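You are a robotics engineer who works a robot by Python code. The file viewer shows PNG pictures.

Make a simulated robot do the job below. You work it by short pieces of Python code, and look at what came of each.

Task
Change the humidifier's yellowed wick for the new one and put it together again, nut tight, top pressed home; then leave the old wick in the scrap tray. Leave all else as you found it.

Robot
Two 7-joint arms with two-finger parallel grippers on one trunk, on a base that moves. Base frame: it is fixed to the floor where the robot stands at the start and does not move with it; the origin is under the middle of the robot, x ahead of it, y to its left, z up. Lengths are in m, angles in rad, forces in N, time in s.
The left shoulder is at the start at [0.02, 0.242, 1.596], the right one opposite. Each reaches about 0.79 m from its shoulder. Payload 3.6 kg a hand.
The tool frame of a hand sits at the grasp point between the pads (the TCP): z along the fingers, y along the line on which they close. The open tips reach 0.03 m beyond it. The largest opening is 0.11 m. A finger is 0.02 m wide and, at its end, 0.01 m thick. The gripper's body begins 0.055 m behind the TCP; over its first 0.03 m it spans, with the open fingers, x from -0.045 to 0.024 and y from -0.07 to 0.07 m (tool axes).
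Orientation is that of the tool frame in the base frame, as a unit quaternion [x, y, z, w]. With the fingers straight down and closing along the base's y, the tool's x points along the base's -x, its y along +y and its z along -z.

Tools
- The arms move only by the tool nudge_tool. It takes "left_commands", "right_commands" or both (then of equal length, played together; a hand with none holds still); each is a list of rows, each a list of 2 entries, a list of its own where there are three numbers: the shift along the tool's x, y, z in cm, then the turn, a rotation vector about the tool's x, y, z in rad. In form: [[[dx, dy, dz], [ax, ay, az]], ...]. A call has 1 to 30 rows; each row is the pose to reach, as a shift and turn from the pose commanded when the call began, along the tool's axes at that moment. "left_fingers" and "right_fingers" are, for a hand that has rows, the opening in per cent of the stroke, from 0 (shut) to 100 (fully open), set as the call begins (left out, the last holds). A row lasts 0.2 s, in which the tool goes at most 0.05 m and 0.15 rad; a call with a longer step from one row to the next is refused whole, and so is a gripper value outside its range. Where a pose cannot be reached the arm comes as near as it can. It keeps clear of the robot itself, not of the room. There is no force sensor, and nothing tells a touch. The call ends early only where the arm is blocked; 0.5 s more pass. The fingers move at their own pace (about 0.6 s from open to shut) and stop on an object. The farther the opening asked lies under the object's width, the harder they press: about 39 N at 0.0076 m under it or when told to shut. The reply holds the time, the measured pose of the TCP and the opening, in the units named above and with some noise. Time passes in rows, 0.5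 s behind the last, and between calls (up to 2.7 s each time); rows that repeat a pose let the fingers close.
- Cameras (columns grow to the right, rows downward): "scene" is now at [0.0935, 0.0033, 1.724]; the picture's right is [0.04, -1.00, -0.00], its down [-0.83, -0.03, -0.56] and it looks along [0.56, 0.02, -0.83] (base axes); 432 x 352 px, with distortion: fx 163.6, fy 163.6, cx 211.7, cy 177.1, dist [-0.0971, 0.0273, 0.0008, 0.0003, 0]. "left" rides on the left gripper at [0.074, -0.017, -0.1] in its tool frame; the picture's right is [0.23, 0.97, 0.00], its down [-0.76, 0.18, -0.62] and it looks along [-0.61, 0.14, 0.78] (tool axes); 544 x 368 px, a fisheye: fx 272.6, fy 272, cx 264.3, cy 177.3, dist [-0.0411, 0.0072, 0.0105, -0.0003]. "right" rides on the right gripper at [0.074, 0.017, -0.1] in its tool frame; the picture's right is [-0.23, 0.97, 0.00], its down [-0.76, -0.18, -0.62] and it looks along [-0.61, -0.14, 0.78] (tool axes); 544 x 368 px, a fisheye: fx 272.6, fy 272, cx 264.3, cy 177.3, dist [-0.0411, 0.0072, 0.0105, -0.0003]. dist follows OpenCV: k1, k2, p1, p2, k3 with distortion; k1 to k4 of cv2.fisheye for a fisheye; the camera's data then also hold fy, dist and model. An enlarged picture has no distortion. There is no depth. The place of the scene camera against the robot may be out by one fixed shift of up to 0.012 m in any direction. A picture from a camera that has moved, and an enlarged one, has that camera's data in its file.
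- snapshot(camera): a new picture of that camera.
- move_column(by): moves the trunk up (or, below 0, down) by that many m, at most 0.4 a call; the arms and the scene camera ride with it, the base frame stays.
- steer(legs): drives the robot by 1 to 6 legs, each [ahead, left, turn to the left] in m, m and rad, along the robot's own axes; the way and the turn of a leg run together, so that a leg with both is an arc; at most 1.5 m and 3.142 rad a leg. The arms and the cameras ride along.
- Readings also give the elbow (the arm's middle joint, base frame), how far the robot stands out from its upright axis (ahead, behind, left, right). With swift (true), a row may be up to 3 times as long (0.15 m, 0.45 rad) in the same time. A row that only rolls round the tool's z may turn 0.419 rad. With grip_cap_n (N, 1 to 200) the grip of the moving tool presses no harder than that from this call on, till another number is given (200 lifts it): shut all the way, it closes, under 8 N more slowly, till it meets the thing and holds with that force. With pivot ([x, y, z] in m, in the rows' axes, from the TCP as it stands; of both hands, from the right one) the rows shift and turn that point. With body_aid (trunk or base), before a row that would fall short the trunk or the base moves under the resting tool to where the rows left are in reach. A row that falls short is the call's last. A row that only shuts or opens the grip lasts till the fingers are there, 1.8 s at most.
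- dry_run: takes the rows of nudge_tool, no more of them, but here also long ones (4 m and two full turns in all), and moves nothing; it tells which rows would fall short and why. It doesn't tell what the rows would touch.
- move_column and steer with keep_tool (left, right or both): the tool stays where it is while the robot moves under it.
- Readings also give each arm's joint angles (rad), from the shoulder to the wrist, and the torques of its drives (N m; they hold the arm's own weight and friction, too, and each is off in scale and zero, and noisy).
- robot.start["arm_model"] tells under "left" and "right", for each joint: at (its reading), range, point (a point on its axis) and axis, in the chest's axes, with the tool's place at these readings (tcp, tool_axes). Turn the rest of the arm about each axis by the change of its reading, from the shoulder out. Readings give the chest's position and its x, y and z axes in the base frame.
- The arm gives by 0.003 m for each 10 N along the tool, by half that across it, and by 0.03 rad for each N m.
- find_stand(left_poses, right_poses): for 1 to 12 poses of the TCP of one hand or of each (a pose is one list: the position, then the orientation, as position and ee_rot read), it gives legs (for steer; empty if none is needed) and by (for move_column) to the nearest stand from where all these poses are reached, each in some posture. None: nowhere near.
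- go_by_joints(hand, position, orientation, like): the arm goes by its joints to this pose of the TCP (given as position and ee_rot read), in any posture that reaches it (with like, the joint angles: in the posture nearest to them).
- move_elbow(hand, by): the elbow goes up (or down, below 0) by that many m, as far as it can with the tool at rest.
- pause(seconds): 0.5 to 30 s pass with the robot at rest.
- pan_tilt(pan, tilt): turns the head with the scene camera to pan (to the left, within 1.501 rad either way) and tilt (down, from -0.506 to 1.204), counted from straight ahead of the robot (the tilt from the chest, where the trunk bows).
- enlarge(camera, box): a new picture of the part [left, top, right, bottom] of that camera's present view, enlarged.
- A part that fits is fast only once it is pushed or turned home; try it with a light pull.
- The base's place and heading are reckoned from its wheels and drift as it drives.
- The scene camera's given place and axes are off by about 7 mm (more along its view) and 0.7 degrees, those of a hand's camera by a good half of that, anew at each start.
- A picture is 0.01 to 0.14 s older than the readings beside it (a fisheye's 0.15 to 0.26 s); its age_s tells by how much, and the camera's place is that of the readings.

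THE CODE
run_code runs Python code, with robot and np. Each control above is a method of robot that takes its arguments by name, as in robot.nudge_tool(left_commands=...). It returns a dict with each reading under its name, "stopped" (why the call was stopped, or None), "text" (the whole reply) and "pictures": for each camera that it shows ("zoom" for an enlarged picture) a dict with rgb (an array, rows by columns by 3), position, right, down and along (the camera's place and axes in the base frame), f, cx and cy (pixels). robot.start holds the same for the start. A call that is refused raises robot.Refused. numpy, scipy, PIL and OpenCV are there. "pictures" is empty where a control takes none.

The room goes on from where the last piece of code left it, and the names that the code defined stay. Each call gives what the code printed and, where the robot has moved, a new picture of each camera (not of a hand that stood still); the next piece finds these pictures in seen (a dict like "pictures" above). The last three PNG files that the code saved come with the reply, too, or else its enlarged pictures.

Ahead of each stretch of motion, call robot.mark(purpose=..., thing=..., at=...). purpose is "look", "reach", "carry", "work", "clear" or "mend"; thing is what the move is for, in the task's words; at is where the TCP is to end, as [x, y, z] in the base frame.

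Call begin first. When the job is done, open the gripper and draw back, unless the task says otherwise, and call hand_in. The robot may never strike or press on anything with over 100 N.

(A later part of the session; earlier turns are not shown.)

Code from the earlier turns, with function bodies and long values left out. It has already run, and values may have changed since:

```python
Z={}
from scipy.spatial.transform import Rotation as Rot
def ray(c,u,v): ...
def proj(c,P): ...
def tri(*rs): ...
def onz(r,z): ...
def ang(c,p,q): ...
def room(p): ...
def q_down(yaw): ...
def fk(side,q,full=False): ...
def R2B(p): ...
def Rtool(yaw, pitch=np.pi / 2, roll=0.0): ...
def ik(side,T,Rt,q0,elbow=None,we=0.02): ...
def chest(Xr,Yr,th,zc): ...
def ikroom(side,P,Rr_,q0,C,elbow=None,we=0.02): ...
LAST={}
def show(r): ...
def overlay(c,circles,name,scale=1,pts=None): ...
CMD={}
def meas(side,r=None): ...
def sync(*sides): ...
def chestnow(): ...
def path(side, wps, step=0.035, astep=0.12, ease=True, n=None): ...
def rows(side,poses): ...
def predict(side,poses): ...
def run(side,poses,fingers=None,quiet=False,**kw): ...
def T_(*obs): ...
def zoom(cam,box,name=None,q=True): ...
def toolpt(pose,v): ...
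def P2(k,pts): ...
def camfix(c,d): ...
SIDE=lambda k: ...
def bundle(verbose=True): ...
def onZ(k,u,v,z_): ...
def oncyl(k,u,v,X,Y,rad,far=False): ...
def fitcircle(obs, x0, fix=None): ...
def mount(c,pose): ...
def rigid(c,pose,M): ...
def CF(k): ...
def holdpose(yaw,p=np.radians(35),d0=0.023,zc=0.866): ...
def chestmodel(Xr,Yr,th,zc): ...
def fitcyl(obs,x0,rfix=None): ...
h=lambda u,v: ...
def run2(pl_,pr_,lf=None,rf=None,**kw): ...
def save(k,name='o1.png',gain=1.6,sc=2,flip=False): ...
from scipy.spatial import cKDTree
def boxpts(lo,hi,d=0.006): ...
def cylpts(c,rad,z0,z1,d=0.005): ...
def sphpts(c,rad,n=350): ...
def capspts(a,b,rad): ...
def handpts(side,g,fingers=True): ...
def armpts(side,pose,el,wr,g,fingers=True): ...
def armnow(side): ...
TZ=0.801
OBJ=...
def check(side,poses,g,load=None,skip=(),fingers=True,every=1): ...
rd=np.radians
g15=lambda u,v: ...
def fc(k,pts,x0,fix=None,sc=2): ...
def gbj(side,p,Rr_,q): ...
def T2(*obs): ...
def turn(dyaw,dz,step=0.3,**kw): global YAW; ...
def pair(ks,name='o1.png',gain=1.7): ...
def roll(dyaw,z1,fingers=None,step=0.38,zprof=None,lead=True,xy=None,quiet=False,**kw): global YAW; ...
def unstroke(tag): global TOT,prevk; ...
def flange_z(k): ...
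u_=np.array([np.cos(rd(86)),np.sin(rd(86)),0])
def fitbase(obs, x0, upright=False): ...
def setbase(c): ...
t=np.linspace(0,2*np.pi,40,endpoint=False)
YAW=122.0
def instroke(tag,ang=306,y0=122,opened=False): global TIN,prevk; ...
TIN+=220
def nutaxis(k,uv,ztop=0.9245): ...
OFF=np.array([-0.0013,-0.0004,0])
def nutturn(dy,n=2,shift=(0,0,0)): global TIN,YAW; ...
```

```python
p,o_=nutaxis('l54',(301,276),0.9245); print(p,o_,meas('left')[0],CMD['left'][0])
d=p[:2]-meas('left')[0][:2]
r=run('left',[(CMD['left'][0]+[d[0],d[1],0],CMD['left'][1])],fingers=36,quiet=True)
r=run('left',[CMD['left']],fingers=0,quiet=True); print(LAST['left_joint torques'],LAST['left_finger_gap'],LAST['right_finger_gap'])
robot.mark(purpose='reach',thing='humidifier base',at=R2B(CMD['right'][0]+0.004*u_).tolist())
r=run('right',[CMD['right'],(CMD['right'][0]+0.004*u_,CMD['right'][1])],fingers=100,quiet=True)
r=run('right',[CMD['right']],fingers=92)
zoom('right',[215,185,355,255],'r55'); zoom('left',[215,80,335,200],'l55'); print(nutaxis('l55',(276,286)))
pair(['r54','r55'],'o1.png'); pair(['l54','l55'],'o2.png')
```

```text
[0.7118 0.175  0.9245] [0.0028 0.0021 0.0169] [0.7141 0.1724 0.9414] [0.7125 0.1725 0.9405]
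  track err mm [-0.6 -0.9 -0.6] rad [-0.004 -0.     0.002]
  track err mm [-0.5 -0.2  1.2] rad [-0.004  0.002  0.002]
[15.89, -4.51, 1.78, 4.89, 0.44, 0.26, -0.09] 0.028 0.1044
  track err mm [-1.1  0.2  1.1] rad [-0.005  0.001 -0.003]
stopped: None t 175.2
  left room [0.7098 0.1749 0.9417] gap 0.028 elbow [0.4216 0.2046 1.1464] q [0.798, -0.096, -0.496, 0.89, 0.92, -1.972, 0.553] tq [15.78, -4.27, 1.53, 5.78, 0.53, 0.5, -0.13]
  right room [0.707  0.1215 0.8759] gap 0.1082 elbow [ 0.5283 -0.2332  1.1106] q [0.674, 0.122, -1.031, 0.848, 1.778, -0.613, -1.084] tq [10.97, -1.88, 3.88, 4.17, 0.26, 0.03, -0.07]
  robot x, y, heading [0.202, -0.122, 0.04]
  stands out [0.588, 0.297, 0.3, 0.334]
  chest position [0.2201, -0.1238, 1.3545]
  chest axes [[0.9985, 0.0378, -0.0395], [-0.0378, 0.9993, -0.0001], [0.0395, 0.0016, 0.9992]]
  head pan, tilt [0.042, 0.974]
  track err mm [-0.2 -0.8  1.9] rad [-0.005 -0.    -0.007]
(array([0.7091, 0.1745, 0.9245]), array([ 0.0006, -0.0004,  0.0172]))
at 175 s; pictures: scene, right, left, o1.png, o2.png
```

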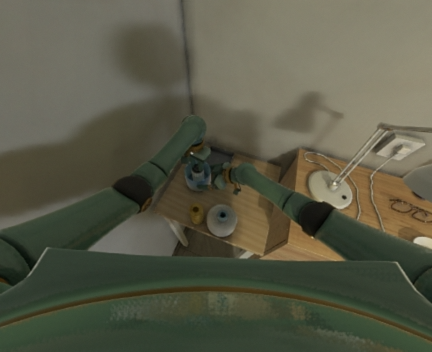

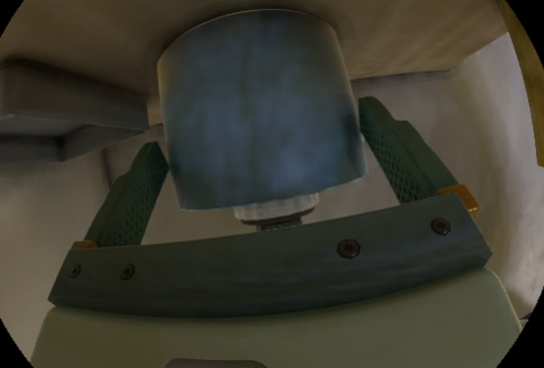

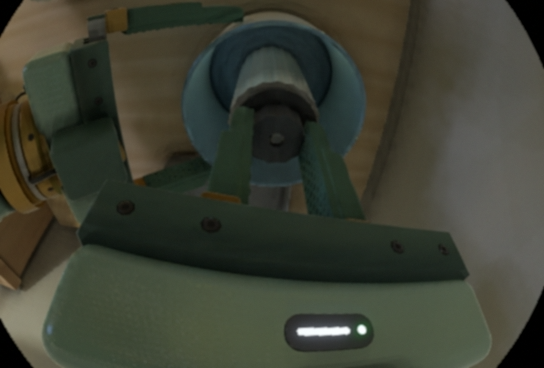

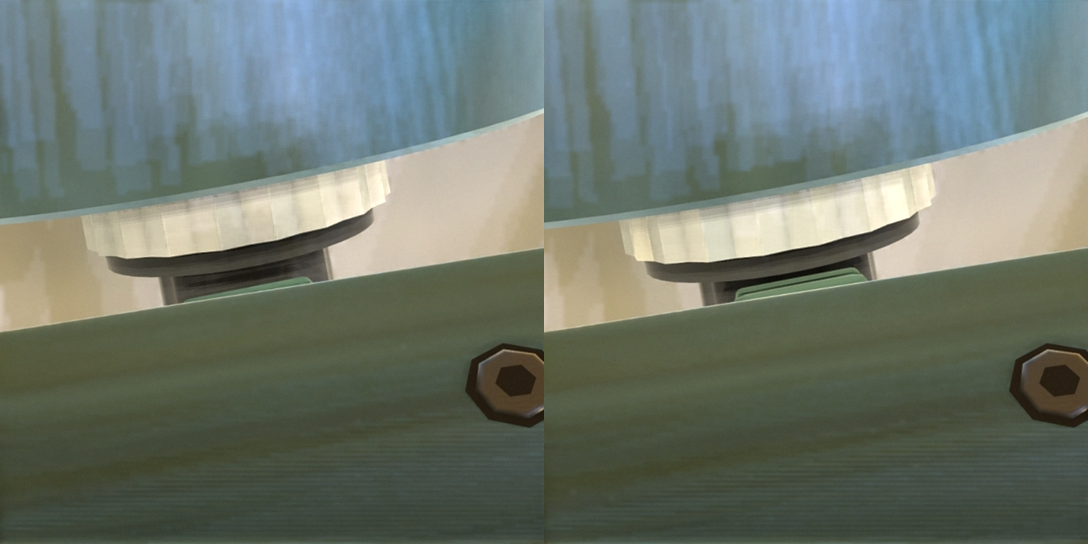

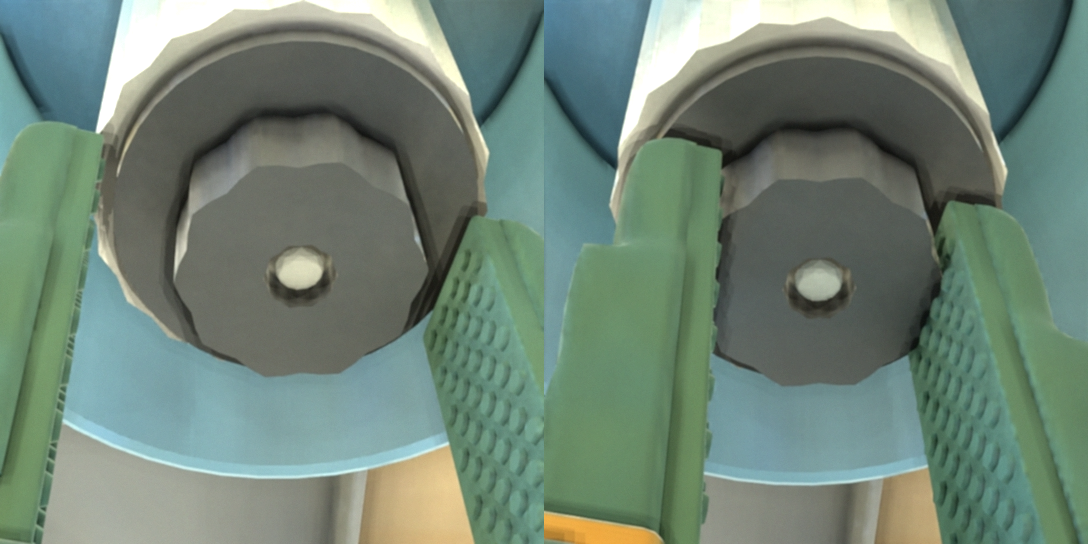

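```python
OFF=np.array([0.0006,-0.0004,0])
robot.mark(purpose='work',thing='nut',at=R2B(CMD['left'][0]).tolist())
for i in range(3):
    r=nutturn(-25,3)
    if r['stopped'] or r['left_joint torques'][6]<-0.25 or r['right_finger_gap']<0.1055: break
zoom('right',[215,185,355,255],'r56'); zoom('left',[215,80,335,200],'l56')
pair(['r55','r56'],'o1.png'); pair(['l55','l56'],'o2.png')
```

```text
stop None YAW -38.0 err [-0.5 -0.1  1.2] [-0.001  0.004  0.011] gaps 0.0279 0.1079 elbowY 0.217 j7 0.162 
  L [14.58, -3.39, 1.63, 4.42, 0.56, 0.0, -0.42] R [12.3, -2.36, 3.77, 4.29, 0.31, 0.07, -0.03]
at 176 s; pictures: scene, left, o1.png, o2.png
```

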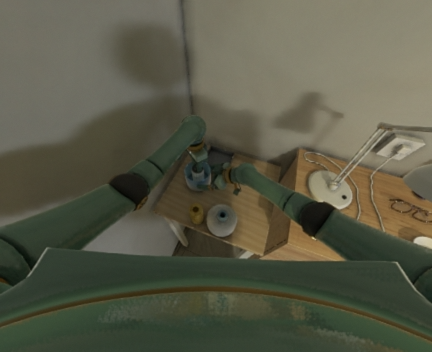

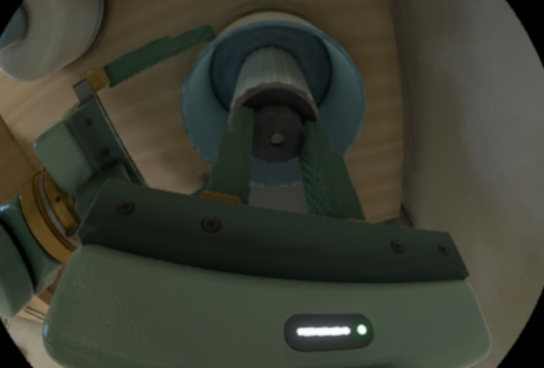

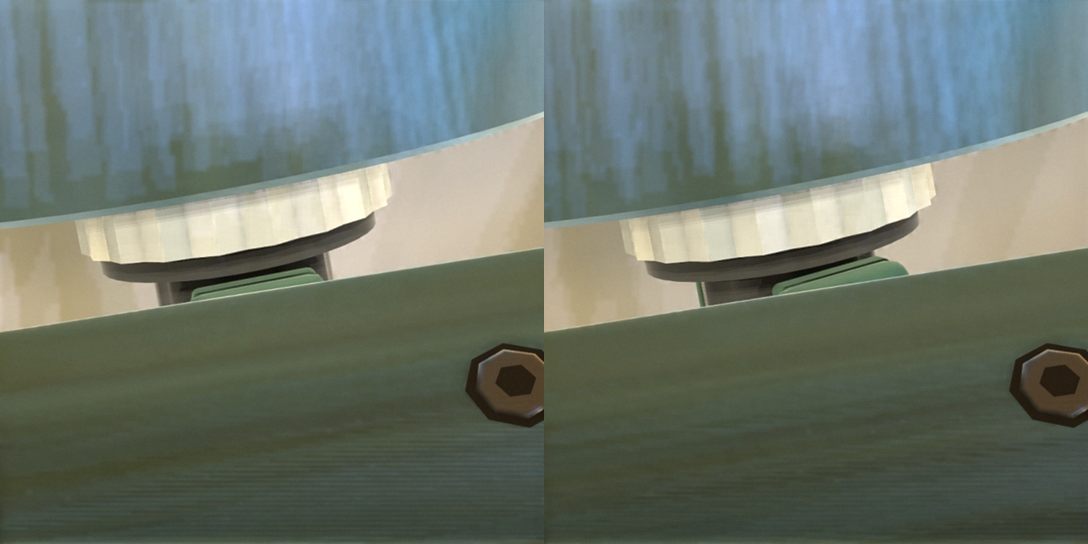

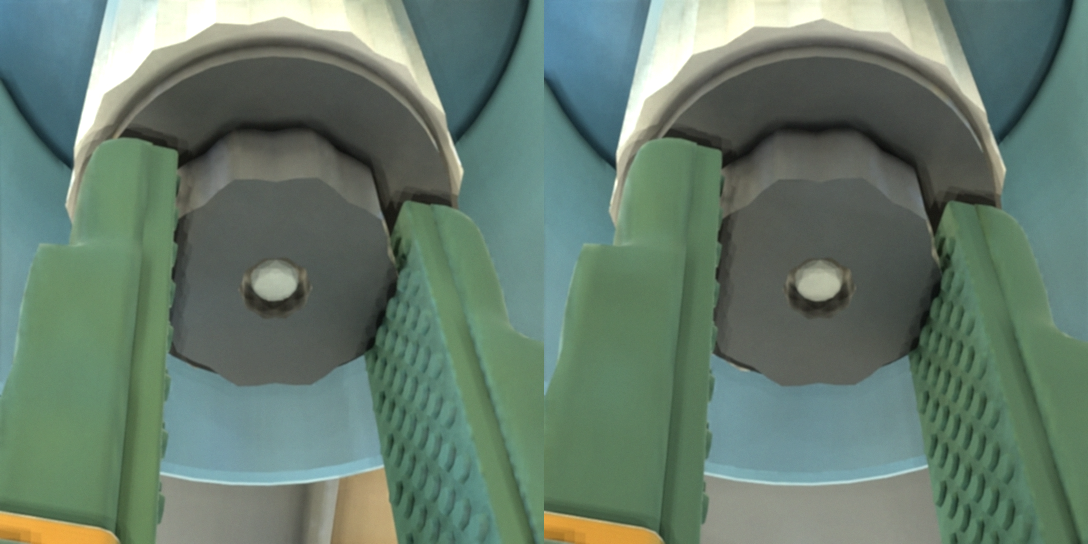

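```python
r=nutturn(-8,2)
zoom('right',[215,185,355,255],'r57'); zoom('left',[215,80,335,200],'l57')
pair(['r56','r57'],'o1.png'); pair(['l56','l57'],'o2.png')
```

```text
stop None YAW -46.0 err [-0.5 -0.   1.2] [-0.001  0.002  0.014] gaps 0.0279 0.1078 elbowY 0.218 j7 0.031 
  L [13.96, -4.2, 1.8, 5.14, 0.66, -0.13, -0.61] R [11.95, -2.79, 4.06, 4.42, 0.37, 0.09, -0.09]
at 177 s; pictures: scene, left, o1.png, o2.png
```

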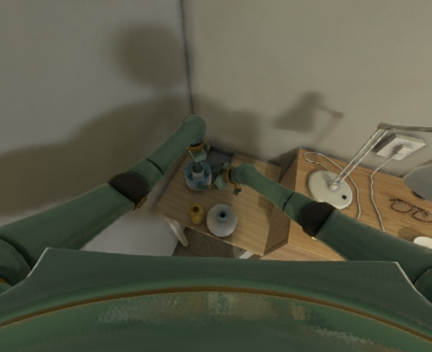

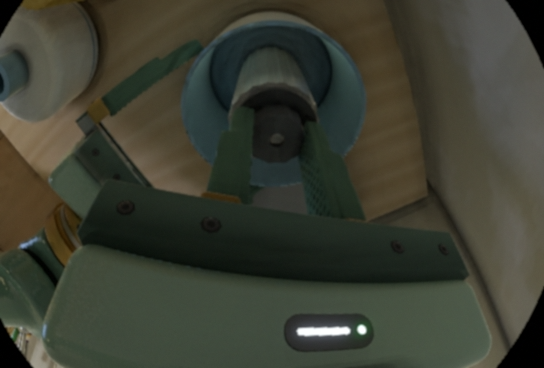

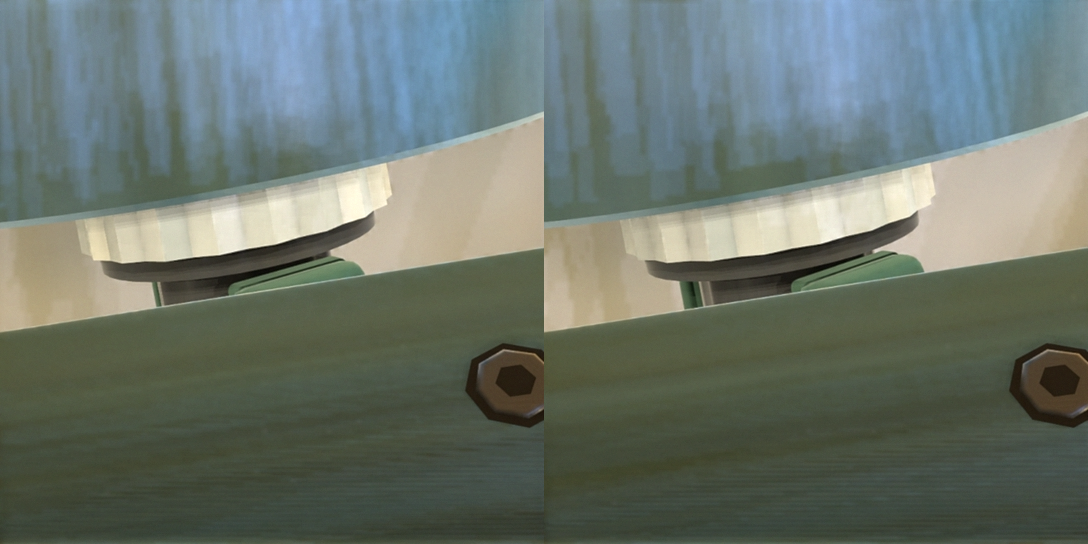

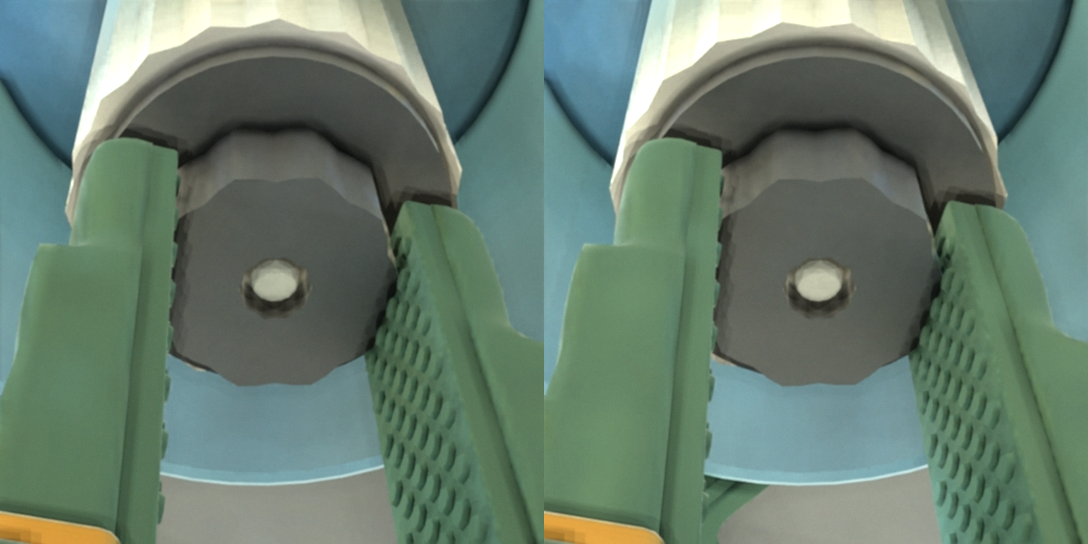

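```python
r=nutturn(-8,2)
zoom('right',[215,185,355,255],'r58'); zoom('left',[215,80,335,200],'l58')
pair(['r57','r58'],'o1.png'); pair(['l57','l58'],'o2.png')
```

```text
stop None YAW -54.0 err [-0.3  0.5  1.1] [0.003 0.003 0.02 ] gaps 0.0285 0.1067 elbowY 0.221 j7 -0.096 
  L [13.96, -4.7, 1.43, 5.14, 0.88, -0.23, -0.79] R [12.33, -3.09, 4.07, 5.21, 0.28, 0.34, -0.16]
at 178 s; pictures: scene, left, o1.png, o2.png
```

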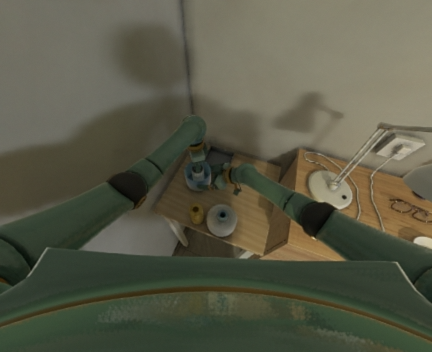

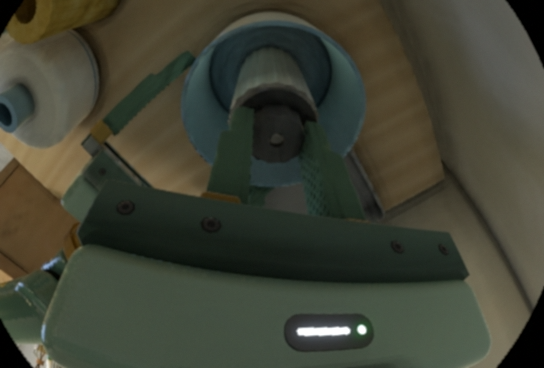

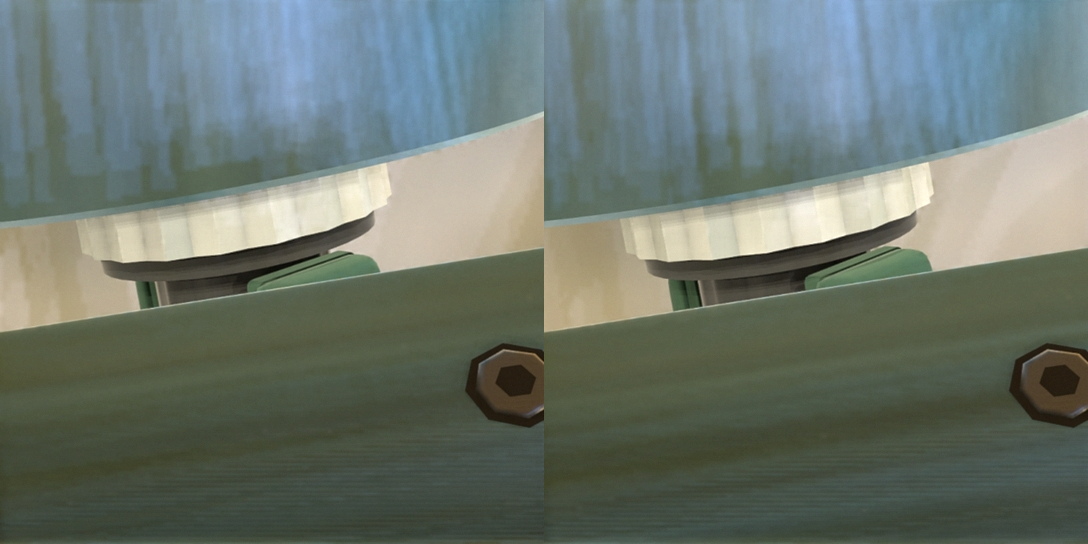

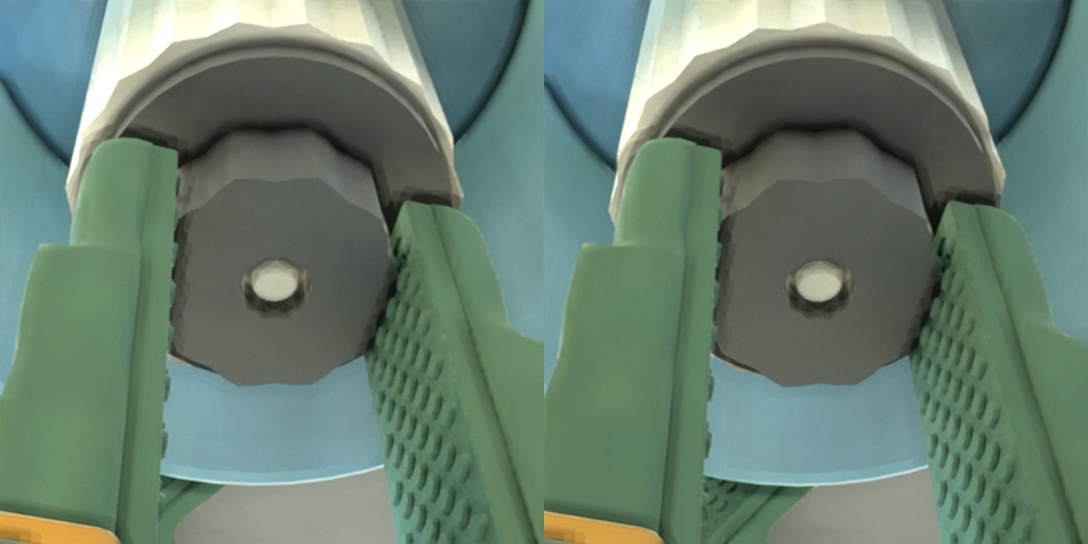

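```python
BX=meas('left')[0][:2].copy(); print(BX)
def setbase2(c):
    OBJ['base']=np.vstack([np.stack([c[0]+0.0585*np.cos(t),c[1]+0.0585*np.sin(t),z_+0*t],1) for z_ in np.arange(0.802,0.893,0.005)])
    OBJ['stack']=cylpts(c,0.0276,0.81,0.9085); OBJ['stem']=cylpts(c,0.0157,0.9,0.9245); OBJ.pop('post',None)
setbase2(BX)
robot.mark(purpose='clear',thing='nut',at=R2B((BX[0],BX[1],0.968)).tolist())
r=run2([CMD['left']],[CMD['right']],lf=52,rf=100)
pl_=path('left',[((BX[0],BX[1],0.97),None)],n=3); pr_=path('right',[(CMD['right'][0]-0.045*u_,None)],n=3)
r=run2(pl_,pr_)
zoom('left',[180,10,370,200],'l59'); save('l59','o1.png',1.4,2)
zoom('right',[200,150,370,240],'r59'); save('r59','o2.png',1.5,1.5)
ps=path('left',[((0.63,0.15,0.975),Rtool(rd(-25))),((0.565,0.075,0.965),Rtool(rd(-5))),((0.55,0.015,0.945),Rtool(0)),((0.5497,0.0055,0.935),Rtool(0))],step=0.035,astep=0.135)
check('left',ps,0.057)
```

```text
[0.7099 0.1751]
stopped: None t 178.4
  left room [0.7101 0.1741 0.9395] gap 0.0573 elbow [0.4243 0.2212 1.152 ] q [0.831, -0.044, -0.637, 0.892, 1.038, -1.941, -0.11] tq [16.06, -2.23, 2.54, 4.41, 0.02, 0.01, -0.14]
  right room [0.7065 0.1217 0.8745] gap 0.1101 elbow [ 0.531  -0.2383  1.1117] q [0.674, 0.122, -1.033, 0.85, 1.778, -0.613, -1.082] tq [13.39, -1.26, 4.57, 4.32, 0.36, 0.22, -0.03]
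  robot x, y, heading [0.202, -0.122, 0.04]
  stands out [0.59, 0.297, 0.304, 0.334]
  chest position [0.2199, -0.1245, 1.3544]
  chest axes [[0.9985, 0.0379, -0.0397], [-0.038, 0.9993, 0.0], [0.0397, 0.0015, 0.9992]]
  head pan, tilt [0.042, 0.974]
  track left [-0.2 -0.5 -0.9] [0.004 0.001 0.001]
  track right [-0.7 -0.6  0.5] [-0.005 -0.    -0.007]
stopped: None t 180.0
  left room [0.7093 0.1758 0.9697] gap 0.0573 elbow [0.4218 0.2206 1.1521] q [0.827, -0.037, -0.595, 0.998, 1.1, -2.094, -0.023] tq [15.52, -2.99, 2.67, 4.53, 0.01, 0.04, -0.1]
  right room [0.7036 0.0771 0.8766] gap 0.1101 elbow [ 0.5281 -0.2871  1.1092] q [0.627, 0.278, -1.061, 1.037, 1.778, -0.602, -1.03] tq [12.19, 0.87, 5.36, 3.73, 0.3, 0.29, 0.01]
  robot x, y, heading [0.202, -0.122, 0.04]
  stands out [0.59, 0.297, 0.303, 0.381]
  chest position [0.2198, -0.1245, 1.3548]
  chest axes [[0.9985, 0.0378, -0.0396], [-0.0379, 0.9993, 0.0], [0.0395, 0.0015, 0.9992]]
  head pan, tilt [0.042, 0.974]
  track left [-0.6  0.7 -0.3] [0.004 0.001 0.001]
  track right [-0.4 -0.4  2.6] [-0.004 -0.001 -0.006]
rows 11 ik err 0 joint margin (np.float64(0.14), 'j2', 9) end q [ 0.2  -0.25 -0.66  1.6   0.81 -2.41  1.27] elbow [0.2854 0.1064 1.0641]
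{('arm', 'base'): (0.049, 0), ('arm', 'stem'): (0.016, 0), ('arm', 'stack'): (0.032, 0), ('arm', 'wall'): (0.046, 0), ('arm', 'right'): (0.037, 10), ('arm', 'old'): (0.025, 8), ('arm', 'top'): (0.013, 10)}
at 180 s; pictures: scene, right, left, o1.png, o2.png
```

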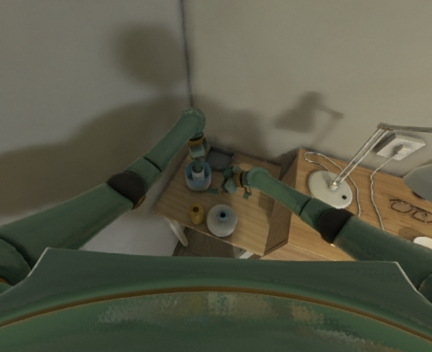

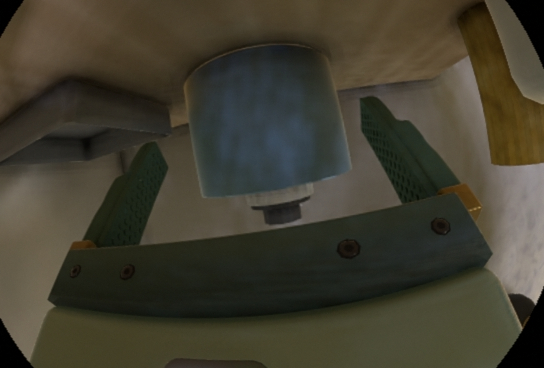

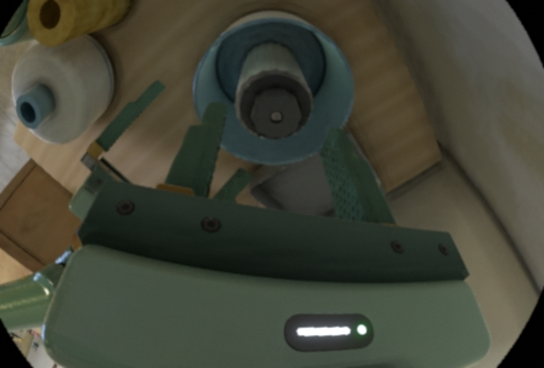

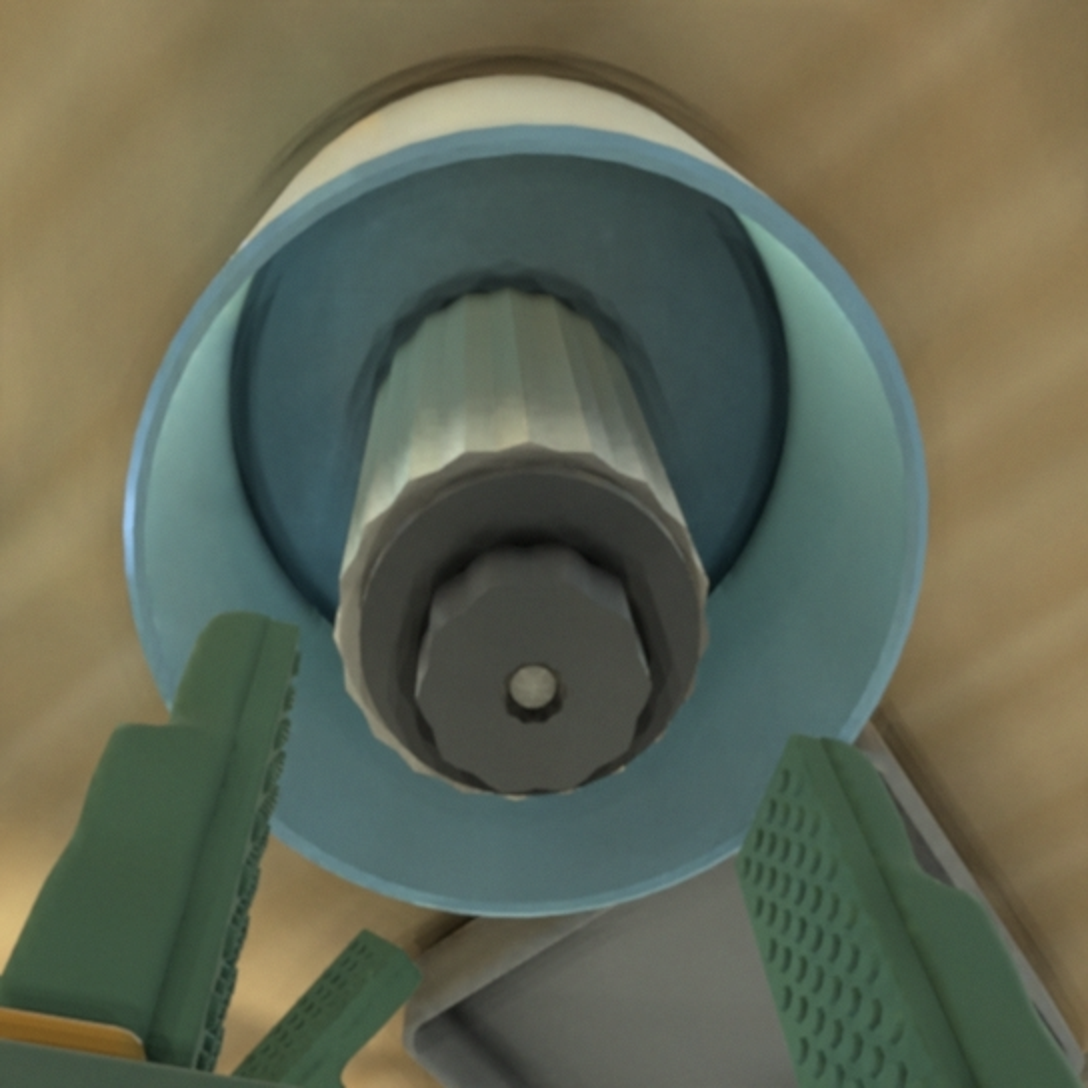

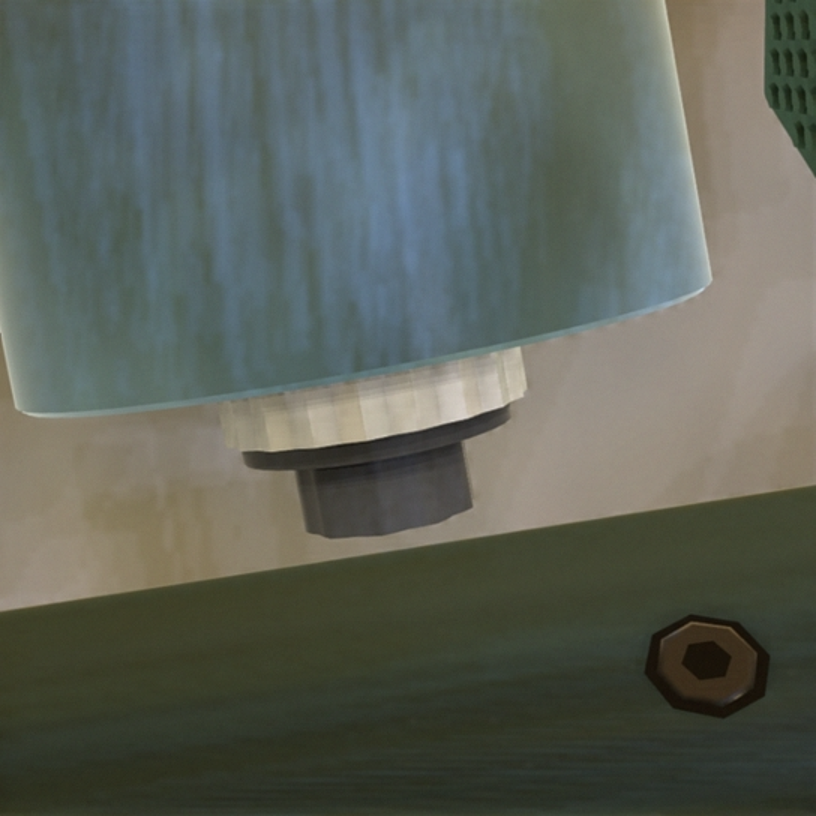

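```python
rimf=fc('l59',[(123,520),(929,510),(530,124),(530,918),(245,245),(750,185),(860,735),(272,832)],[0.71,0.17,0.89,0.0596],{2:0.8924}); print('rim',rimf,onZ('l59',*h(535,692),0.9243))
BX=rimf[0][:2].copy(); setbase2(BX)
robot.mark(purpose='reach',thing='humidifier top',at=R2B((0.5497,0.0055,0.9045)).tolist())
r=run('left',ps); YAW=0.0
zoom('left',[190,40,370,200],'l60'); save('l60','o1.png',1.4,2)
```

```text
rim (array([0.7099, 0.1765, 0.8924, 0.0592]), array([ 0.3, -0. , -0. ,  0.2,  0. , -0.1,  0.1, -0.4])) [0.7097 0.1767 0.9243]
stopped: stopped in row 3 (left hand): the arm was blocked; the commanded pose is now the measured one t 181.5
  left room [0.7026 0.1726 0.9705] gap 0.0573 elbow [0.4308 0.2657 1.1682] q [0.934, 0.117, -0.956, 1.065, 1.388, -1.963, 0.148] tq [16.33, -2.16, 4.7, 3.27, -0.02, 0.02, -0.17]
  right room [0.7036 0.0771 0.8765] gap 0.1101 elbow [ 0.5291 -0.2898  1.1053] q [0.628, 0.279, -1.063, 1.04, 1.777, -0.6, -1.025] tq [11.55, 0.41, 5.23, 3.89, 0.31, 0.33, 0.03]
  robot x, y, heading [0.202, -0.122, 0.04]
  stands out [0.582, 0.297, 0.333, 0.382]
  chest position [0.22, -0.1245, 1.3542]
  chest axes [[0.9985, 0.0379, -0.0399], [-0.0379, 0.9993, 0.0], [0.0399, 0.0015, 0.9992]]
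  head pan, tilt [0.042, 0.974]
  track err mm [152.9 167.1  35.5] rad [ 0.004 -0.001 -0.894]
time: 181.5
left_position: [0.7231, -0.024, 0.9705]
left_ee_rot: [0.551, 0.834, 0.002, 0.001]
left_finger_gap: 0.0573
left_joint angles: [0.934, 0.117, -0.956, 1.065, 1.388, -1.963, 0.148]
left_joint torques: [16.33, -2.16, 4.7, 3.27, -0.02, 0.02, -0.17]
left_elbow: [0.4866, 0.1392, 1.1682]
right_position: [0.6982, -0.1162, 0.8765]
right_ee_rot: [-0.509, 0.727, 0.263, 0.377]
right_finger_gap: 0.1101
right_joint angles: [0.628, 0.279, -1.063, 1.04, 1.777, -0.6, -1.025]
right_joint torques: [11.55, 0.41, 5.23, 3.89, 0.31, 0.33, 0.03]
right_elbow: [0.4309, -0.4222, 1.1053]
left joints allow a turn about the tool's z of: [3.142, -3.142]
trunk travel left (down, up): [-0.468, 0.295]
robot x, y, heading: [0.202, -0.122, 0.04]
stands out: [0.582, 0.297, 0.333, 0.382]
chest position: [0.22, -0.1245, 1.3542]
chest axes: [[0.9985, 0.0379, -0.0399], [-0.0379, 0.9993, 0.0], [0.0399, 0.0015, 0.9992]]
head pan, tilt: [0.042, 0.974]
stopped in row 3 (left hand): the arm was blocked; the commanded pose is now the measured one
at 182 s; pictures: scene, left, o1.png
```

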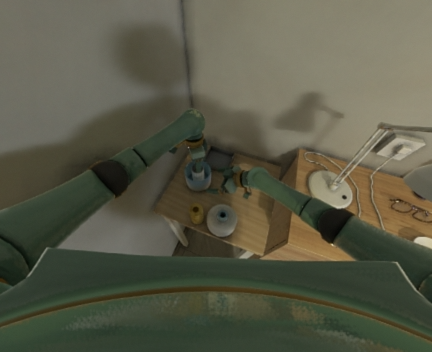

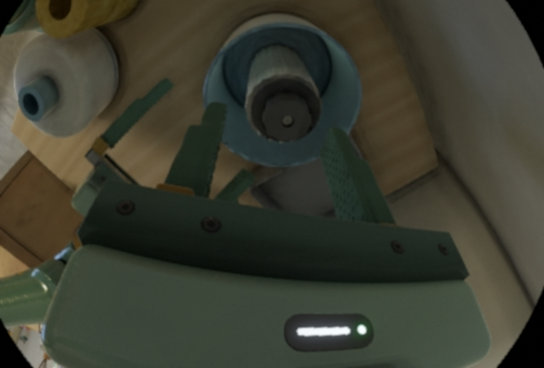

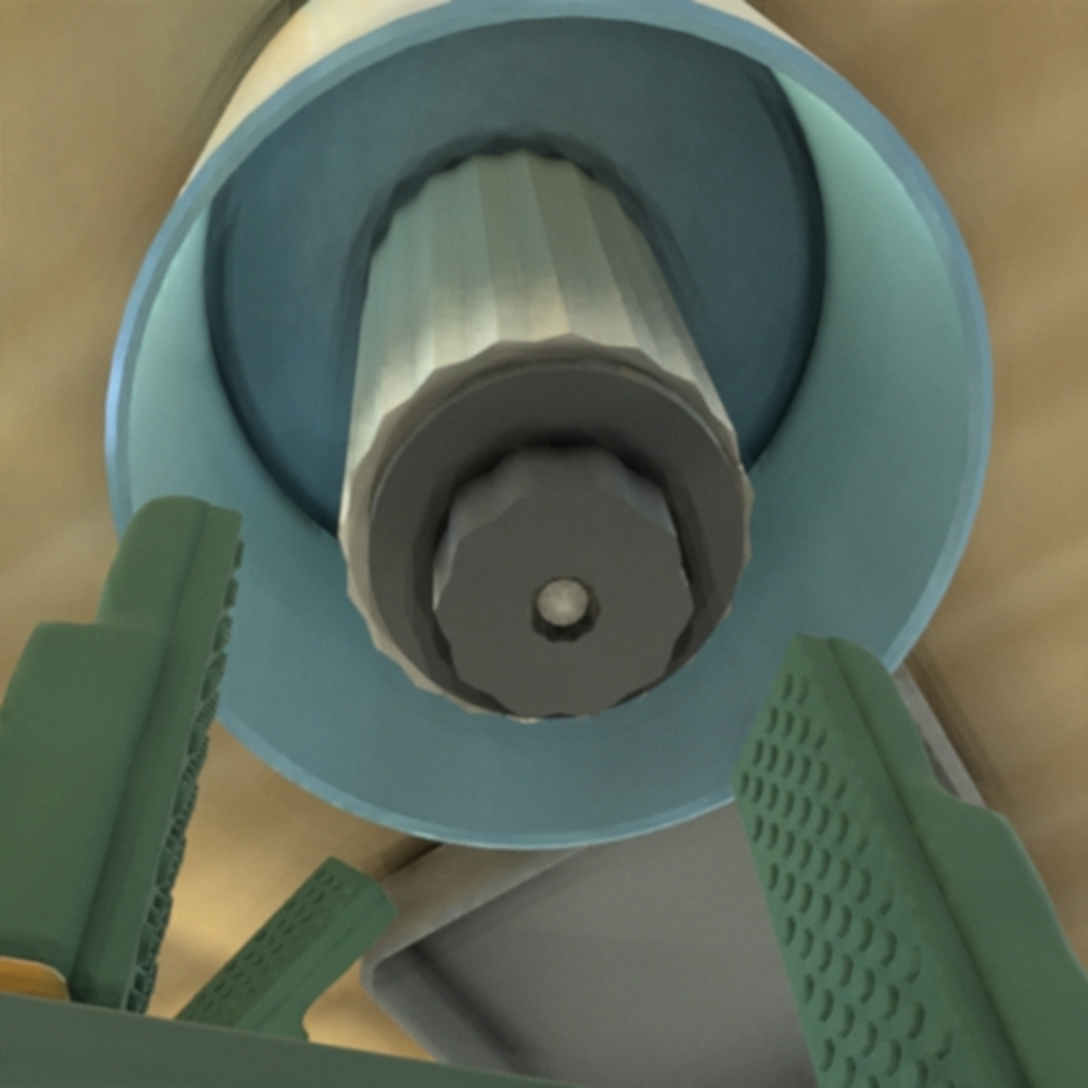

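```python
sync('left'); WALL=0.325
def jcheck(side,q1,g,load=None,skip=(),n=14):
    other='right' if side=='left' else 'left'
    trees={k:cKDTree(v) for k,v in OBJ.items() if k not in skip}; trees[other]=cKDTree(armnow(other))
    Cn=chestnow(); q0=np.array(LAST[side+'_joint angles']); best={}
    for i,s_ in enumerate(np.linspace(0,1,n+1)):
        t_,r_,p,_=fk(side,q0*(1-s_)+np.array(q1)*s_,True); pose=(Cn[1]@t_+Cn[0],Cn[1]@r_); el=Cn[1]@p[3]+Cn[0]; wr=Cn[1]@p[5]+Cn[0]
        if i%2==0: print(i,pose[0],'z-axis',np.round(pose[1][:,2],2),'elbow',el)
        sets={'arm':armpts(side,pose,el,wr,g)}
        if load is not None: sets['load']=load@pose[1].T+pose[0]
        for nm,P in sets.items():
            ds={k:t_.query(P,distance_upper_bound=0.08)[0].min() for k,t_ in trees.items()}; ds['wall']=WALL-P[:,1].max(); ds['table']=P[P[:,0]>0.48][:,2].min()-TZ if (P[:,0]>0.48).any() else 1
            for k,d_ in ds.items():
                if d_<best.get((nm,k),(0.06,))[0]: best[(nm,k)]=(round(float(d_),3),i)
    print(best)
tp=np.array([0.5497,0.0055,0.95])
q,e1,e2,el,wr=ikroom('left',tp,Rtool(0),[0.398,-0.072,-0.904,1.644,1.215,-2.473,1.621],chestnow()); print(np.round(q,2),e1,el)
jcheck('left',q,0.057)
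```

```text
[ 0.4  -0.07 -0.91  1.64  1.21 -2.47  1.62] 0.0 [0.3232 0.1716 1.0701]
0 [0.7021 0.1718 0.9712] z-axis [ 0.  0. -1.] elbow [0.428  0.2661 1.171 ]
2 [0.6789 0.1421 0.9575] z-axis [-0.02  0.01 -1.  ] elbow [0.4168 0.2538 1.1521]
4 [0.6557 0.1141 0.9477] z-axis [-0.04  0.02 -1.  ] elbow [0.4041 0.241  1.1345]
6 [0.6328 0.0879 0.9416] z-axis [-0.04  0.02 -1.  ] elbow [0.3901 0.2278 1.1183]
8 [0.6105 0.0637 0.939 ] z-axis [-0.04  0.02 -1.  ] elbow [0.3749 0.2142 1.1037]
10 [0.5891 0.0418 0.9398] z-axis [-0.03  0.02 -1.  ] elbow [0.3585 0.2003 1.0907]
12 [0.5688 0.0223 0.9436] z-axis [-0.02  0.01 -1.  ] elbow [0.3413 0.186  1.0795]
14 [0.5497 0.0055 0.95  ] z-axis [-0.  0. -1.] elbow [0.3232 0.1716 1.0701]
{('arm', 'base'): (0.022, 5), ('arm', 'stem'): (0.003, 2), ('arm', 'stack'): (0.013, 3), ('arm', 'wall'): (0.007, 0), ('arm', 'right'): (0.004, 6), ('arm', 'top'): (0.014, 10), ('arm', 'old'): (0.033, 12)}
at 182 s; pictures: none, as the robot has not moved
```

```python
for tp in [(0.55,0.0055,0.985),(0.555,0.01,1.0)]:
    q,e1,e2,el,wr=ikroom('left',np.array(tp),Rtool(0),[0.398,-0.072,-0.904,1.644,1.215,-2.473,1.621],chestnow(),elbow=(0.34,0.18,1.08),we=0.003); print(np.round(q,2),e1,el)
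    jcheck('left',q,0.057)
```

```text
[ 0.46 -0.06 -0.92  1.72  1.46 -2.69  1.86] 0.0 [0.3391 0.1784 1.0781]
0 [0.7021 0.1718 0.9712] z-axis [ 0.  0. -1.] elbow [0.428  0.2661 1.171 ]
2 [0.6774 0.1398 0.9635] z-axis [-0.03  0.   -1.  ] elbow [0.4184 0.2545 1.1542]
4 [0.6529 0.1107 0.9594] z-axis [-0.06  0.01 -1.  ] elbow [0.4076 0.2426 1.1384]
6 [0.6293 0.0842 0.9588] z-axis [-0.07  0.02 -1.  ] elbow [0.3957 0.2303 1.1238]
8 [0.6069 0.0605 0.9613] z-axis [-0.07  0.02 -1.  ] elbow [0.3828 0.2177 1.1103]
10 [0.5861 0.0395 0.9667] z-axis [-0.06  0.02 -1.  ] elbow [0.369  0.2048 1.0982]
12 [0.5671 0.0212 0.9747] z-axis [-0.03  0.01 -1.  ] elbow [0.3544 0.1917 1.0874]
14 [0.55   0.0055 0.985 ] z-axis [-0.  0. -1.] elbow [0.3391 0.1784 1.0781]
{('arm', 'base'): (0.036, 4), ('arm', 'stem'): (0.008, 2), ('arm', 'stack'): (0.022, 3), ('arm', 'wall'): (0.007, 0), ('arm', 'right'): (0.006, 6), ('arm', 'top'): (0.039, 9), ('arm', 'old'): (0.051, 10)}
[ 0.5  -0.06 -0.92  1.73  1.6  -2.78  1.96] 0.0 [0.3497 0.1844 1.0843]
0 [0.7021 0.1718 0.9712] z-axis [ 0.  0. -1.] elbow [0.428  0.2661 1.171 ]
2 [0.6773 0.1396 0.9667] z-axis [-0.04  0.   -1.  ] elbow [0.4194 0.2552 1.1557]
4 [0.6529 0.1108 0.9656] z-axis [-0.07  0.01 -1.  ] elbow [0.4099 0.2441 1.1413]
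6 [0.6296 0.0851 0.9676] z-axis [-0.08  0.01 -1.  ] elbow [0.3994 0.2326 1.1277]
8 [0.6079 0.0624 0.9722] z-axis [-0.08  0.02 -1.  ] elbow [0.3881 0.2209 1.1152]
10 [0.5881 0.0424 0.9793] z-axis [-0.07  0.02 -1.  ] elbow [0.3759 0.2089 1.1037]
12 [0.5704 0.025  0.9886] z-axis [-0.04  0.01 -1.  ] elbow [0.3631 0.1967 1.0934]
14 [0.555 0.01  1.   ] z-axis [-0. -0. -1.] elbow [0.3497 0.1844 1.0843]
{('arm', 'base'): (0.042, 4), ('arm', 'stem'): (0.011, 2), ('arm', 'stack'): (0.026, 3), ('arm', 'wall'): (0.007, 0), ('arm', 'right'): (0.01, 6), ('arm', 'top'): (0.051, 9)}
at 182 s; pictures: none, as the robot has not moved
```

```python
ps=path('right',[((0.70,0.02,0.895),None),((0.715,-0.035,0.94),Rtool(rd(84),rd(40)))],step=0.03)
check('right',ps,0.11)
robot.mark(purpose='clear',thing='humidifier base',at=R2B(ps[-1][0]).tolist())
r=run('right',ps)
robot.mark(purpose='mend',thing='humidifier top',at=R2B(CMD['left'][0]).tolist())
r=robot.move_elbow(hand='left',by=-0.035); show(r); sync('left')
tp=np.array([0.55,0.0055,0.975])
q,e1,e2,el,wr=ikroom('left',tp,Rtool(0),[0.398,-0.072,-0.904,1.644,1.215,-2.473,1.621],chestnow(),elbow=(0.33,0.17,1.07),we=0.003); print(np.round(q,2),e1,el)
jcheck('left',q,0.057)
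```

```text
rows 6 ik err 0 joint margin (np.float64(0.69), 'j2', 0) end q [ 0.65  0.69 -1.11  1.52  1.66 -0.67 -0.63] elbow [ 0.5434 -0.4066  1.151 ]
{('arm', 'base'): (0.035, 0), ('arm', 'tray'): (0.036, 0), ('arm', 'lamp'): (0.003, 5), ('arm', 'top'): (0.022, 0), ('arm', 'table'): (0.044, 0), ('arm', 'dresser'): (0.04, 5)}
stopped: None t 183.2
  left room [0.7026 0.1725 0.9707] gap 0.0573 elbow [0.4308 0.2657 1.1682] q [0.934, 0.117, -0.956, 1.065, 1.388, -1.963, 0.148] tq [15.7, -1.6, 4.58, 3.4, 0.03, 0.0, -0.1]
  right room [ 0.7121 -0.0359  0.9403] gap 0.1101 elbow [ 0.5421 -0.4098  1.1498] q [0.644, 0.703, -1.103, 1.541, 1.614, -0.67, -0.583] tq [10.36, 3.96, 6.83, 2.95, 0.27, 0.48, -0.06]
  robot x, y, heading [0.202, -0.122, 0.04]
  stands out [0.582, 0.297, 0.333, 0.501]
  chest position [0.2199, -0.1247, 1.3542]
  chest axes [[0.9985, 0.0378, -0.0398], [-0.0379, 0.9993, 0.0001], [0.0397, 0.0014, 0.9992]]
  head pan, tilt [0.042, 0.974]
  track err mm [-2.9 -0.9  0.3] rad [-0.008 -0.001 -0.008]
stopped: None t 184.3
  left room [0.7025 0.1723 0.9707] gap 0.0573 elbow [0.4172 0.2184 1.1408] q [0.78, -0.051, -0.538, 1.066, 1.073, -2.155, 0.042] tq [14.89, -2.54, 2.14, 5.06, -0.11, 0.07, -0.12]
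  right room [ 0.7125 -0.0357  0.9408] gap 0.1101 elbow [ 0.5421 -0.4098  1.1498] q [0.646, 0.703, -1.103, 1.541, 1.616, -0.672, -0.581] tq [10.86, 5.05, 6.79, 3.1, 0.23, 0.5, -0.08]
  robot x, y, heading [0.202, -0.122, 0.04]
  stands out [0.582, 0.297, 0.301, 0.501]
  chest position [0.2196, -0.1241, 1.3534]
  chest axes [[0.9985, 0.0379, -0.0399], [-0.0379, 0.9993, 0.0003], [0.0399, 0.0012, 0.9992]]
  head pan, tilt [0.042, 0.974]
[ 0.42 -0.09 -0.88  1.7   1.36 -2.65  1.77] 0.0 [0.329  0.1678 1.0725]
0 [0.7017 0.1719 0.9712] z-axis [ 0. -0. -1.] elbow [0.4159 0.2169 1.1403]
2 [0.684  0.1476 0.9676] z-axis [-0.01  0.01 -1.  ] elbow [0.4053 0.2103 1.1284]
4 [0.6648 0.1231 0.965 ] z-axis [-0.02  0.02 -1.  ] elbow [0.394  0.2036 1.1172]
6 [0.644  0.0985 0.9637] z-axis [-0.02  0.02 -1.  ] elbow [0.3821 0.1967 1.1067]
8 [0.622  0.0743 0.9639] z-axis [-0.02  0.02 -1.  ] elbow [0.3696 0.1896 1.0969]
10 [0.5988 0.0506 0.9658] z-axis [-0.02  0.02 -1.  ] elbow [0.3565 0.1825 1.088 ]
12 [0.5747 0.0276 0.9694] z-axis [-0.01  0.01 -1.  ] elbow [0.343  0.1752 1.0798]
14 [0.55   0.0055 0.975 ] z-axis [-0.  0. -1.] elbow [0.329  0.1678 1.0725]
{('arm', 'base'): (0.042, 5), ('arm', 'stem'): (0.012, 3), ('arm', 'stack'): (0.027, 4), ('arm', 'wall'): (0.057, 0), ('arm', 'right'): (0.043, 10), ('arm', 'top'): (0.041, 10), ('arm', 'old'): (0.05, 12)}
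at 184 s; pictures: scene, right
```

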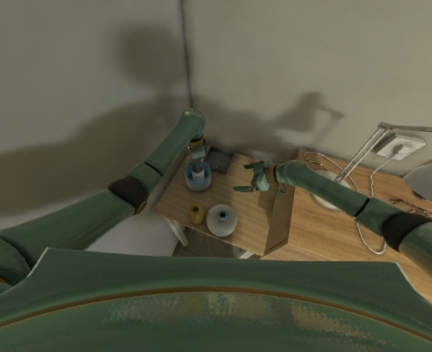

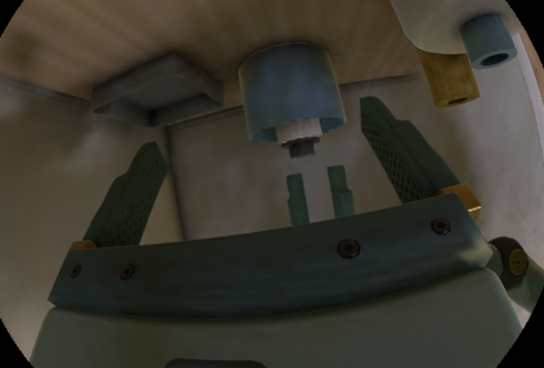

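```python
zoom('scene',[295,110,432,240],'s61'); save('s61','o1.png',1.4,2)
zoom('scene',[380,120,432,250],'s61b'); save('s61b','o2.png',1.4,2)
print('lamp elbow now',T2(('lamp2',300,68),('lampc',113,179)))
p=T2(('lamp2',300,68),('lampc',113,179))[0]
print(proj(Z['s61'],R2B(p))*2, proj(Z['s61'],R2B((0.807,-0.37,0.94)))*2)
```

```text
lamp elbow now (array([ 0.8125, -0.3472,  1.2193]), [0.0023, 0.0023])
[[597.8138  99.3055]] [[292.2699 408.9818]]
at 184 s; pictures: o1.png, o2.png
```

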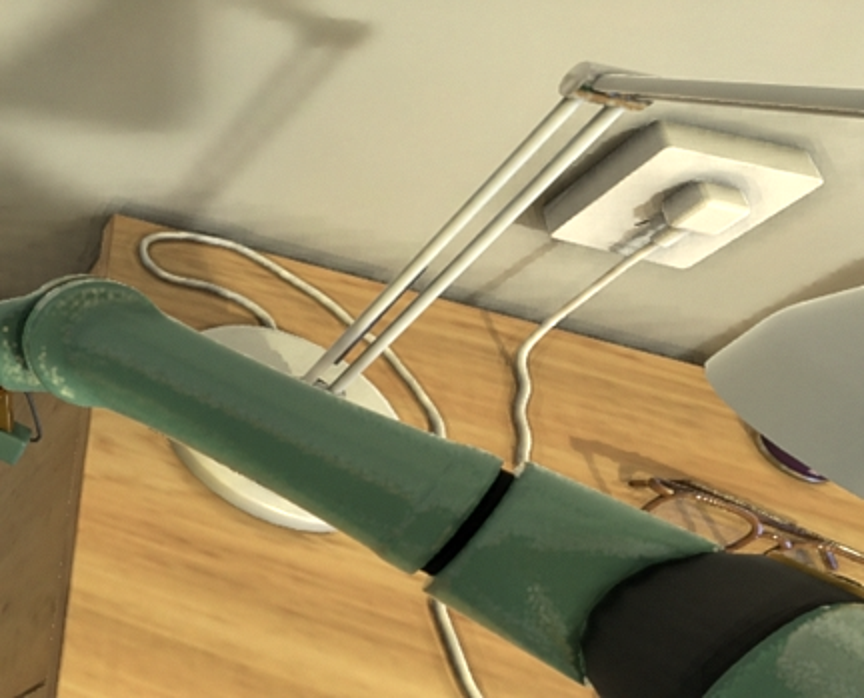

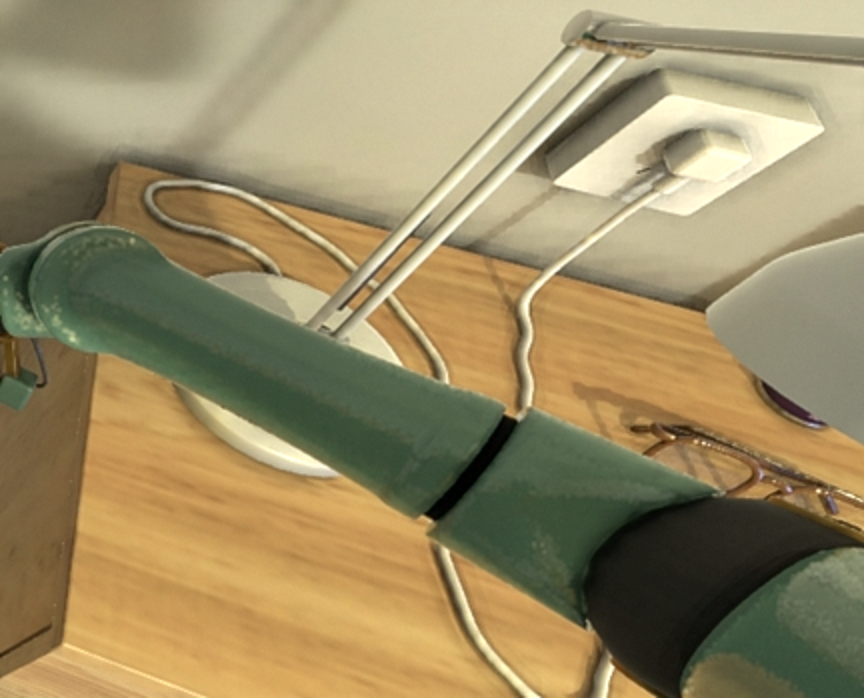

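```python
robot.mark(purpose='reach',thing='humidifier top',at=R2B((0.5497,0.0055,0.9045)).tolist())
r=gbj('left',tp,Rtool(0),q); YAW=0.0
zoom('left',[190,10,370,190],'l62'); save('l62','o1.png',1.4,2)
```

```text
stopped: None t 186.5
  left room [0.5505 0.0052 0.9749] gap 0.0573 elbow [0.3259 0.1693 1.0743] q [0.415, -0.087, -0.888, 1.695, 1.361, -2.644, 1.766] tq [9.34, -6.97, 2.39, 4.7, 0.06, -0.03, -0.05]
  right room [ 0.7124 -0.0355  0.9406] gap 0.1101 elbow [ 0.5438 -0.4086  1.154 ] q [0.644, 0.702, -1.103, 1.538, 1.618, -0.672, -0.586] tq [10.71, 4.93, 6.82, 3.24, 0.22, 0.52, -0.04]
  robot x, y, heading [0.202, -0.122, 0.04]
  stands out [0.539, 0.297, 0.302, 0.5]
  chest position [0.2195, -0.1239, 1.3552]
  chest axes [[0.9985, 0.0379, -0.0396], [-0.0379, 0.9993, 0.0], [0.0396, 0.0015, 0.9992]]
  head pan, tilt [0.042, 0.974]
  track err mm [ 0.5 -0.3 -0.1] [-0.     0.002  0.001]
at 186 s; pictures: scene, left, o1.png
```

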